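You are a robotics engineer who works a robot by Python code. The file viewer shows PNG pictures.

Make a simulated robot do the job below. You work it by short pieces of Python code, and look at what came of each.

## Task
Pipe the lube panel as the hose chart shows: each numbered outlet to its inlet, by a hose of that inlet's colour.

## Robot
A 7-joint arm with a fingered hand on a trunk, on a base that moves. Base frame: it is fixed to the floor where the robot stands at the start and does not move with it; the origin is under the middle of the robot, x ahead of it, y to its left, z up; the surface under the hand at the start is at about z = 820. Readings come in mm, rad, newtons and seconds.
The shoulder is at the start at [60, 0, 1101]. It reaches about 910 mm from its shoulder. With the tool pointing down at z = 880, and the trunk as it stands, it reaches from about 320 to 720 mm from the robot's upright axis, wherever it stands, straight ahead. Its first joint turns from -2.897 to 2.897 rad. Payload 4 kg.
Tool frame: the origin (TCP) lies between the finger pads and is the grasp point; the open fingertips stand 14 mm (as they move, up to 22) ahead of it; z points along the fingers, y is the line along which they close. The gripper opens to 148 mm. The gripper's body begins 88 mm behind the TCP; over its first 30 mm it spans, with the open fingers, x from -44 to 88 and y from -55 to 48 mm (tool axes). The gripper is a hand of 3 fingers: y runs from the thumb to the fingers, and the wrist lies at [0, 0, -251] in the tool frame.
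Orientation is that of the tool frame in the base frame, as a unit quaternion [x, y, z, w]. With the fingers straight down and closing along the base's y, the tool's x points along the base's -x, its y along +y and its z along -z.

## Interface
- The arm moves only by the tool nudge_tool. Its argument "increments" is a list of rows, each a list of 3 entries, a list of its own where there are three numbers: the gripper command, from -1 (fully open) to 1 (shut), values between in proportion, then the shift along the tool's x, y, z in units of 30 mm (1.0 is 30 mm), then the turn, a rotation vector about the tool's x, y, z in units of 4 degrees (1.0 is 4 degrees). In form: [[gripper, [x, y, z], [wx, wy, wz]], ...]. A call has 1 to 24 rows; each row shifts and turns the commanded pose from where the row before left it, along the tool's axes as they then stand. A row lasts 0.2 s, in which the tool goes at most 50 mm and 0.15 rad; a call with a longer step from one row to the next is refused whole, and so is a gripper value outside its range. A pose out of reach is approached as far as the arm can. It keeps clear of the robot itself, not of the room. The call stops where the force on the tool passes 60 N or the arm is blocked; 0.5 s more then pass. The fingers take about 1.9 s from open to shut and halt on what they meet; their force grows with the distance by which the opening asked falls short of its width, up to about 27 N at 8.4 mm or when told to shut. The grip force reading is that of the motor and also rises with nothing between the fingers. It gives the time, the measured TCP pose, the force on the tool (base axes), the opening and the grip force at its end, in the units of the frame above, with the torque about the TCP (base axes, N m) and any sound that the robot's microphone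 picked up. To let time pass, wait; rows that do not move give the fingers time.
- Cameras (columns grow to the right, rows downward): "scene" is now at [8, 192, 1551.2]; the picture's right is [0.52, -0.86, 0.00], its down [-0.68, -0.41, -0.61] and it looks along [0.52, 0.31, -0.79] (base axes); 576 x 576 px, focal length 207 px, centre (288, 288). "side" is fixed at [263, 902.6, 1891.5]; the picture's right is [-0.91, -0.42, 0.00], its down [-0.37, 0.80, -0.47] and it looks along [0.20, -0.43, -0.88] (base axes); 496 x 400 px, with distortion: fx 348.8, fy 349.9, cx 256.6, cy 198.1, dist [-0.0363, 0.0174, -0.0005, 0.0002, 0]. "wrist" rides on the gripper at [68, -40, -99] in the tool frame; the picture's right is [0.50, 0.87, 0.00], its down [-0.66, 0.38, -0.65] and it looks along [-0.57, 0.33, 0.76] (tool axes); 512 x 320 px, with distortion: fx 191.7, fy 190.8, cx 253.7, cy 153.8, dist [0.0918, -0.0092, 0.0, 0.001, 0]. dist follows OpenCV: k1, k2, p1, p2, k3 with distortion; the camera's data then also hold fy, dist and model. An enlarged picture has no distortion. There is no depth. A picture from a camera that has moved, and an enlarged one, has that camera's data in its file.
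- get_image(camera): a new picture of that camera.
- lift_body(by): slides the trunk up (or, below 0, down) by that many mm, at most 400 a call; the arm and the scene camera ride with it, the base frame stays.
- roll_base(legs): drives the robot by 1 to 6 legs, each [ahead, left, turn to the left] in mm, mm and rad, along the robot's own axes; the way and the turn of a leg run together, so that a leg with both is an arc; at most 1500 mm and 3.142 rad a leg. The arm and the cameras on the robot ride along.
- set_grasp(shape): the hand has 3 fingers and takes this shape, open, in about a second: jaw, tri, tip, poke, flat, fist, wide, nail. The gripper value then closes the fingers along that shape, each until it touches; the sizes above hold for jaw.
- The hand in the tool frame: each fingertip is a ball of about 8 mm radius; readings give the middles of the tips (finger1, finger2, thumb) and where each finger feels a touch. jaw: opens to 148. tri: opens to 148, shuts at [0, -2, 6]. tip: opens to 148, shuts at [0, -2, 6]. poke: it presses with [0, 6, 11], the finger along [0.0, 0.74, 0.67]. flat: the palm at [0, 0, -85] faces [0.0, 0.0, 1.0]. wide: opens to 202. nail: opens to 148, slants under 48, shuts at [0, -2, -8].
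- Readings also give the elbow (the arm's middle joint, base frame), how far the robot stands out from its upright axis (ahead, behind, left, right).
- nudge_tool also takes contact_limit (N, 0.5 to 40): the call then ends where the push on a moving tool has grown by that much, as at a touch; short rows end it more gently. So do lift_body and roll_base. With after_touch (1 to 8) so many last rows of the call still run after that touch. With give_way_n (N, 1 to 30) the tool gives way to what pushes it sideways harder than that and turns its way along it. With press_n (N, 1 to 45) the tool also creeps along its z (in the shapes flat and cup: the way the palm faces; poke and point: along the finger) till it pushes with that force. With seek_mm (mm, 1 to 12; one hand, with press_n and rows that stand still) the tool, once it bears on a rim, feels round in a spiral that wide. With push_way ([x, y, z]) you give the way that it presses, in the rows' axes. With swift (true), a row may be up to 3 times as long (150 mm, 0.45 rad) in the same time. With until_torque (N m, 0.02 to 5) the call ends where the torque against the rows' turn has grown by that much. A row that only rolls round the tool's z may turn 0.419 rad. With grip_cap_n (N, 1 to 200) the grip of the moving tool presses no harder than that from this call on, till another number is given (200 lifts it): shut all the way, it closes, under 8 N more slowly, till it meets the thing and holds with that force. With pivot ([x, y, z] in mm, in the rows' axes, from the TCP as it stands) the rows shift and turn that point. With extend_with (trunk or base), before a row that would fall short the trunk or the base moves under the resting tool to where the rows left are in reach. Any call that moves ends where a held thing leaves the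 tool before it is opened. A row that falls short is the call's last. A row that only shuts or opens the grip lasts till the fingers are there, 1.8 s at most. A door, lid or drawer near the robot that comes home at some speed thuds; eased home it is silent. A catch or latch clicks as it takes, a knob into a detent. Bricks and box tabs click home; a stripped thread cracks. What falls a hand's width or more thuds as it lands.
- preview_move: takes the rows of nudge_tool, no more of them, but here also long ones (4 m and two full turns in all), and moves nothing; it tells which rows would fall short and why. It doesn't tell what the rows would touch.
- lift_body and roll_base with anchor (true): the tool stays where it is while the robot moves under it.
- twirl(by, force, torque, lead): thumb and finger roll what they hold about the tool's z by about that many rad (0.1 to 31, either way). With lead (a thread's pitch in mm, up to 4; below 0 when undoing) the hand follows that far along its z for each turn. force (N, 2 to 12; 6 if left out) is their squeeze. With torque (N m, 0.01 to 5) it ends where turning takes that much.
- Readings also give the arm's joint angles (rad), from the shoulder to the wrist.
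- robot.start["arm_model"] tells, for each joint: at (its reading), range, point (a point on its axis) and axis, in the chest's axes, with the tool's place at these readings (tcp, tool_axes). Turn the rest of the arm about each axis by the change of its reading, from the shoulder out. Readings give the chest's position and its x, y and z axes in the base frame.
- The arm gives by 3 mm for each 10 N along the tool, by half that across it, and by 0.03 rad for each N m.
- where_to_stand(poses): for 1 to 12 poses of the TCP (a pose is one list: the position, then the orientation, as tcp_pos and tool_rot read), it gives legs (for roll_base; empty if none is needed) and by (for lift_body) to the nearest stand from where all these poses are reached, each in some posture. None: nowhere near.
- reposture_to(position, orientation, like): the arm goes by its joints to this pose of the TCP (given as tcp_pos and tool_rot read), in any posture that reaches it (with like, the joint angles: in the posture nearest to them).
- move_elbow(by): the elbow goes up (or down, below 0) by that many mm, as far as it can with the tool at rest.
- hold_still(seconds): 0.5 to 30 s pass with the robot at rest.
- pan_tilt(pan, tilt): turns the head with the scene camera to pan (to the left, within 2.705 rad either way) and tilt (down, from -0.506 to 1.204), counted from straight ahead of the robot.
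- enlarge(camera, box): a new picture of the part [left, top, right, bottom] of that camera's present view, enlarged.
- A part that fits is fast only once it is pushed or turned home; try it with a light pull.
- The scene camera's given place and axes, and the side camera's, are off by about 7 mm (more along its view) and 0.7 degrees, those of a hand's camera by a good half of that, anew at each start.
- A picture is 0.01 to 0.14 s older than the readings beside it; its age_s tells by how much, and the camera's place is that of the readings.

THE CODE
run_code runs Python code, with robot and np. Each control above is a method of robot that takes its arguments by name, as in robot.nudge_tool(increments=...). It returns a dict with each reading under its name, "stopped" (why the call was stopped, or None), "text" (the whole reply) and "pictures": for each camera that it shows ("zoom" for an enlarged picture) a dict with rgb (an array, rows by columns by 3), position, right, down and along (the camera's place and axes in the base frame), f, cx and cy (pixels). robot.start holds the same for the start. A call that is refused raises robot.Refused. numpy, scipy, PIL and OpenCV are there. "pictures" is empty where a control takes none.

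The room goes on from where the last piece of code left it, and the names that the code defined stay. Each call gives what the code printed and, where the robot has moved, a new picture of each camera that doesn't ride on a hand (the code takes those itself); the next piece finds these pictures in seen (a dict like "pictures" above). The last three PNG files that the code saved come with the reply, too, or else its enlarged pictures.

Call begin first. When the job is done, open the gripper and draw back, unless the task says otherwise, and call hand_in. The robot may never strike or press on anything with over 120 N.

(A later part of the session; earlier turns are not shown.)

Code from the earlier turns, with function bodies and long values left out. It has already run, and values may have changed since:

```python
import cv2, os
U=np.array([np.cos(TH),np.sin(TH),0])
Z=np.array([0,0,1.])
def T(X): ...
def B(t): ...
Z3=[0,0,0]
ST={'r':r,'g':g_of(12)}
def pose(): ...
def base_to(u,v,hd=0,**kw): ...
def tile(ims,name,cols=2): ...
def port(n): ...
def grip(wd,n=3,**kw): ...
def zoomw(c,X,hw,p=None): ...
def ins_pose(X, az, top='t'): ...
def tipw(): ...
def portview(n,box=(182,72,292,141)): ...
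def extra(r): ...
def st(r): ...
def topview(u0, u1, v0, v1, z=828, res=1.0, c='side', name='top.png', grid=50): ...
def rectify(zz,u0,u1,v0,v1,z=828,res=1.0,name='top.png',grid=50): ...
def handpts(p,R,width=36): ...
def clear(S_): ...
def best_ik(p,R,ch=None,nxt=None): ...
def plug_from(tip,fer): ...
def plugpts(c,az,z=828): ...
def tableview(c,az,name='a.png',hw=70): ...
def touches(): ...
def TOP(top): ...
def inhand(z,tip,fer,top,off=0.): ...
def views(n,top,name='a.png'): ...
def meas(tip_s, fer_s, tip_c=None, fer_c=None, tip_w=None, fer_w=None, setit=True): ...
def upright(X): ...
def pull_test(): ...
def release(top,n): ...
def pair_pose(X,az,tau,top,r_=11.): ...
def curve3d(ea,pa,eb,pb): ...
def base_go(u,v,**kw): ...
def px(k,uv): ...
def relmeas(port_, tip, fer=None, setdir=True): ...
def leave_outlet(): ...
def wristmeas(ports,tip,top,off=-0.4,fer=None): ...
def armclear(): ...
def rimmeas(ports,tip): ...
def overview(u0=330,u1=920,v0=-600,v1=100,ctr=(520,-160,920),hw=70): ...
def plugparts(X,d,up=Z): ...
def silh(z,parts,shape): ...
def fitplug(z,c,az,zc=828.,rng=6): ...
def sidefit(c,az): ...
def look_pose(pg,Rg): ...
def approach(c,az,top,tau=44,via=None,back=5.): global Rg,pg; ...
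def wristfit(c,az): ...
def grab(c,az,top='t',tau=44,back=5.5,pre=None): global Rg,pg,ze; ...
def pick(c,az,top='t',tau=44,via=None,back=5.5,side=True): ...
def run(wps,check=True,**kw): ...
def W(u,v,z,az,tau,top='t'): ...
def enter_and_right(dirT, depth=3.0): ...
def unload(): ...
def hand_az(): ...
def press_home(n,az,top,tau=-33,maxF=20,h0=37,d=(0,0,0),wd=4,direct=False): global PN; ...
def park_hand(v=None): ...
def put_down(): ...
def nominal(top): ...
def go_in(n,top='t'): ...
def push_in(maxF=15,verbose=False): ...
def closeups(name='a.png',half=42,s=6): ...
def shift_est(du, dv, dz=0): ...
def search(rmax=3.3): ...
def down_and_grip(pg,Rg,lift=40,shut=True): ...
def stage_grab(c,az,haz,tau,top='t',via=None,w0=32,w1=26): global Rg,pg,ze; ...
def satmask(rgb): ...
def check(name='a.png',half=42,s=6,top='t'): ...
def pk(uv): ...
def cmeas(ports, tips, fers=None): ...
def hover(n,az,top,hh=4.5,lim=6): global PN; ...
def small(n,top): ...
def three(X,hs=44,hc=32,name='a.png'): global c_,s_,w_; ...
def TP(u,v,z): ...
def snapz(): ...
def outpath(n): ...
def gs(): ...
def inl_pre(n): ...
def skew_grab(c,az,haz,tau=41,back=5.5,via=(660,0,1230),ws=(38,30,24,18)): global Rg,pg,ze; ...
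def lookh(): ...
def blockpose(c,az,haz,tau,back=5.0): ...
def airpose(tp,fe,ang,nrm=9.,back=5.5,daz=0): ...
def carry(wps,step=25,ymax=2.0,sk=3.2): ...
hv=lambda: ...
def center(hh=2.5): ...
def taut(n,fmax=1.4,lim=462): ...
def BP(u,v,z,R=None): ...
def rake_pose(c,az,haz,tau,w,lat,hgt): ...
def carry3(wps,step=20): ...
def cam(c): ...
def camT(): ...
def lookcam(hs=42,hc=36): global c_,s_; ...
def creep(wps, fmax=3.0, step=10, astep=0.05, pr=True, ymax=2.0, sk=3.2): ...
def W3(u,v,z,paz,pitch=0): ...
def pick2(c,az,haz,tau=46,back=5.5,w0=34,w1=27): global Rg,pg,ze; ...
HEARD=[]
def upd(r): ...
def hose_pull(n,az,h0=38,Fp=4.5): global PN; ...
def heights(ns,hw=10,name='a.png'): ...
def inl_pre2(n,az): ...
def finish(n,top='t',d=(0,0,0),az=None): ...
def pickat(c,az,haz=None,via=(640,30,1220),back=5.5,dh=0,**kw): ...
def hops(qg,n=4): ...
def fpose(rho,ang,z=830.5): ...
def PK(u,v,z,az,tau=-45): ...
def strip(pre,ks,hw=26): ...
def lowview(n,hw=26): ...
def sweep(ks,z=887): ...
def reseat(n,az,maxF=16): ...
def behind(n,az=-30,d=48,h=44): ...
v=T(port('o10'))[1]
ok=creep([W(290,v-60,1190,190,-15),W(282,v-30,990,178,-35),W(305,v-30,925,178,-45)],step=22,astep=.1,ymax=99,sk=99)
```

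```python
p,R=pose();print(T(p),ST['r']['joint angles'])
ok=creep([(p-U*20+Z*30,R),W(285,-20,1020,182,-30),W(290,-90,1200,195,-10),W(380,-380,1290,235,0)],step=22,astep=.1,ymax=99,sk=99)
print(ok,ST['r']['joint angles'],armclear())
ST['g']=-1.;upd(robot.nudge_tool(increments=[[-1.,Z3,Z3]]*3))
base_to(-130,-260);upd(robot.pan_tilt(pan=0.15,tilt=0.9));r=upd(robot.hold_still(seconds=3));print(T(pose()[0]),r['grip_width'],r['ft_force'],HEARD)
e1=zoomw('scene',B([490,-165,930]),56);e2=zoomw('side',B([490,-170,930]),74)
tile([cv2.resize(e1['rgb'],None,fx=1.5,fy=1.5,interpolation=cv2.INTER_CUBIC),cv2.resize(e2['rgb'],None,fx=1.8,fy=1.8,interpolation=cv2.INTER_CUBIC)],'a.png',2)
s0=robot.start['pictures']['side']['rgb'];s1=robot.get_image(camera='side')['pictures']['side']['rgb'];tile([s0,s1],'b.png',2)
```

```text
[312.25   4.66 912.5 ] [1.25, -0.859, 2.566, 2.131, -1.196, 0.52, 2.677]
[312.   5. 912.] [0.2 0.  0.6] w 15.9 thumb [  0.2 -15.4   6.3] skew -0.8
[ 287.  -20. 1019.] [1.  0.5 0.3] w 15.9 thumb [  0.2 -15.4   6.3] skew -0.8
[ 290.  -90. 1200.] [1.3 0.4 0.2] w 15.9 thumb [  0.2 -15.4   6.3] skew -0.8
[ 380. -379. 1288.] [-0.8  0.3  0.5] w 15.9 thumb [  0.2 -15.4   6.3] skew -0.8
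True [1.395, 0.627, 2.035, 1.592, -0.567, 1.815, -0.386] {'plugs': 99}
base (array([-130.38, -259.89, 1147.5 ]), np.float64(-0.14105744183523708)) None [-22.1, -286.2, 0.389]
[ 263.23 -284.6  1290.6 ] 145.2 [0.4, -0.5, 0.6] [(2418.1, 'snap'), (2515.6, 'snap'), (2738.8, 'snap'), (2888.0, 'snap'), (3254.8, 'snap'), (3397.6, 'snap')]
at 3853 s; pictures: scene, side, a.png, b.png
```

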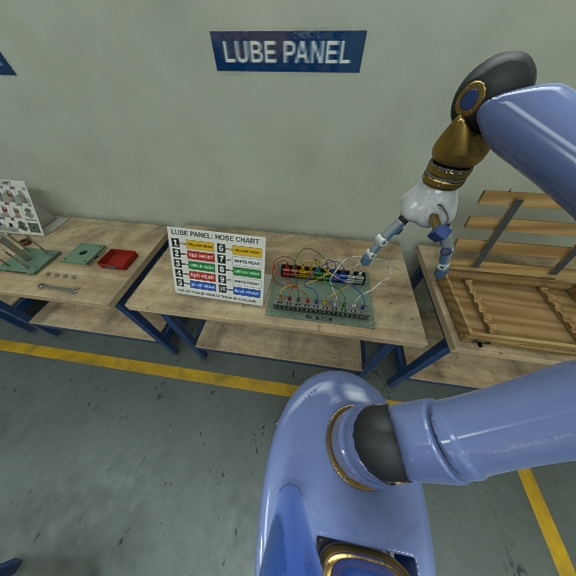

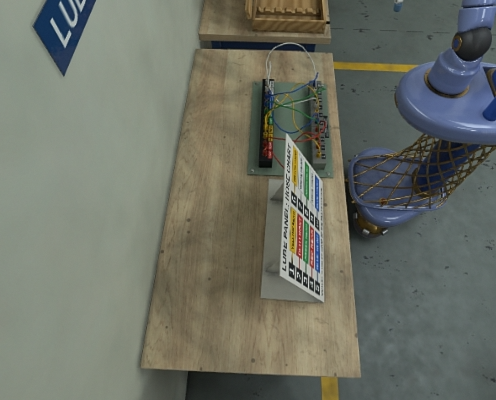

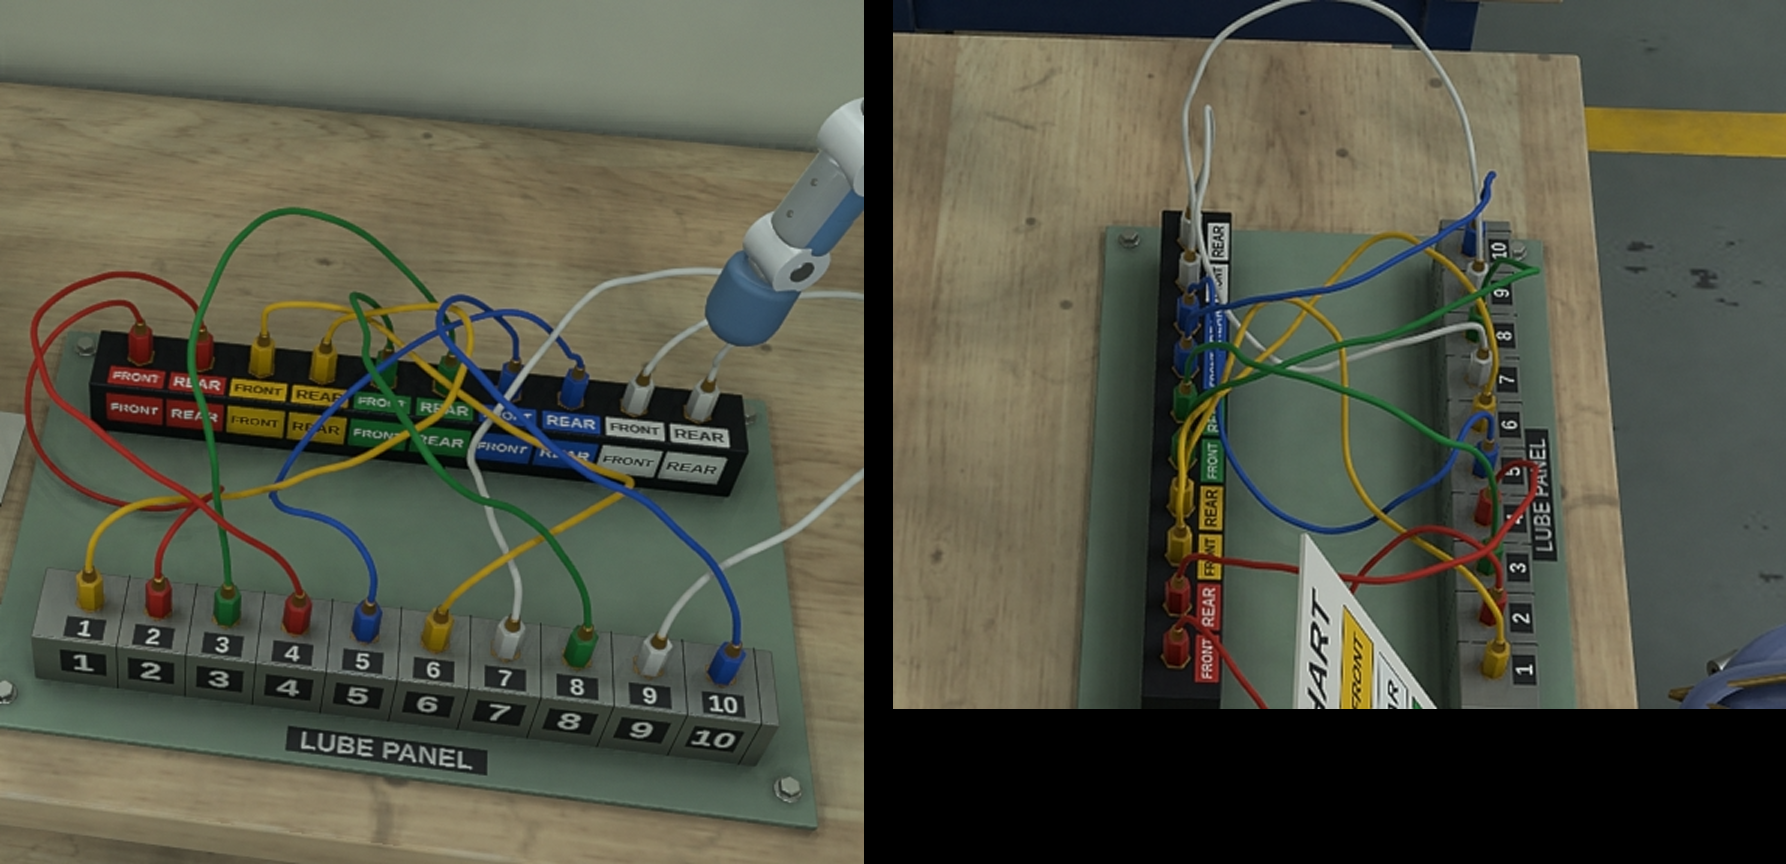

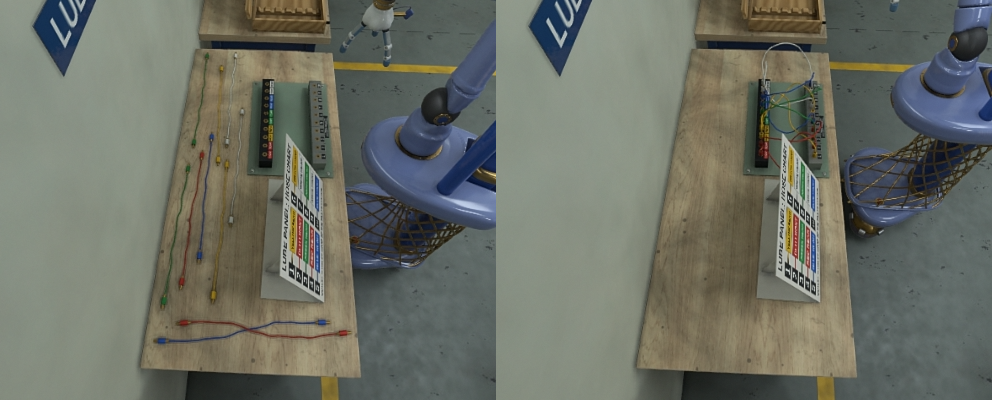

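Request:
hand_in()

```text
Handed in.
```

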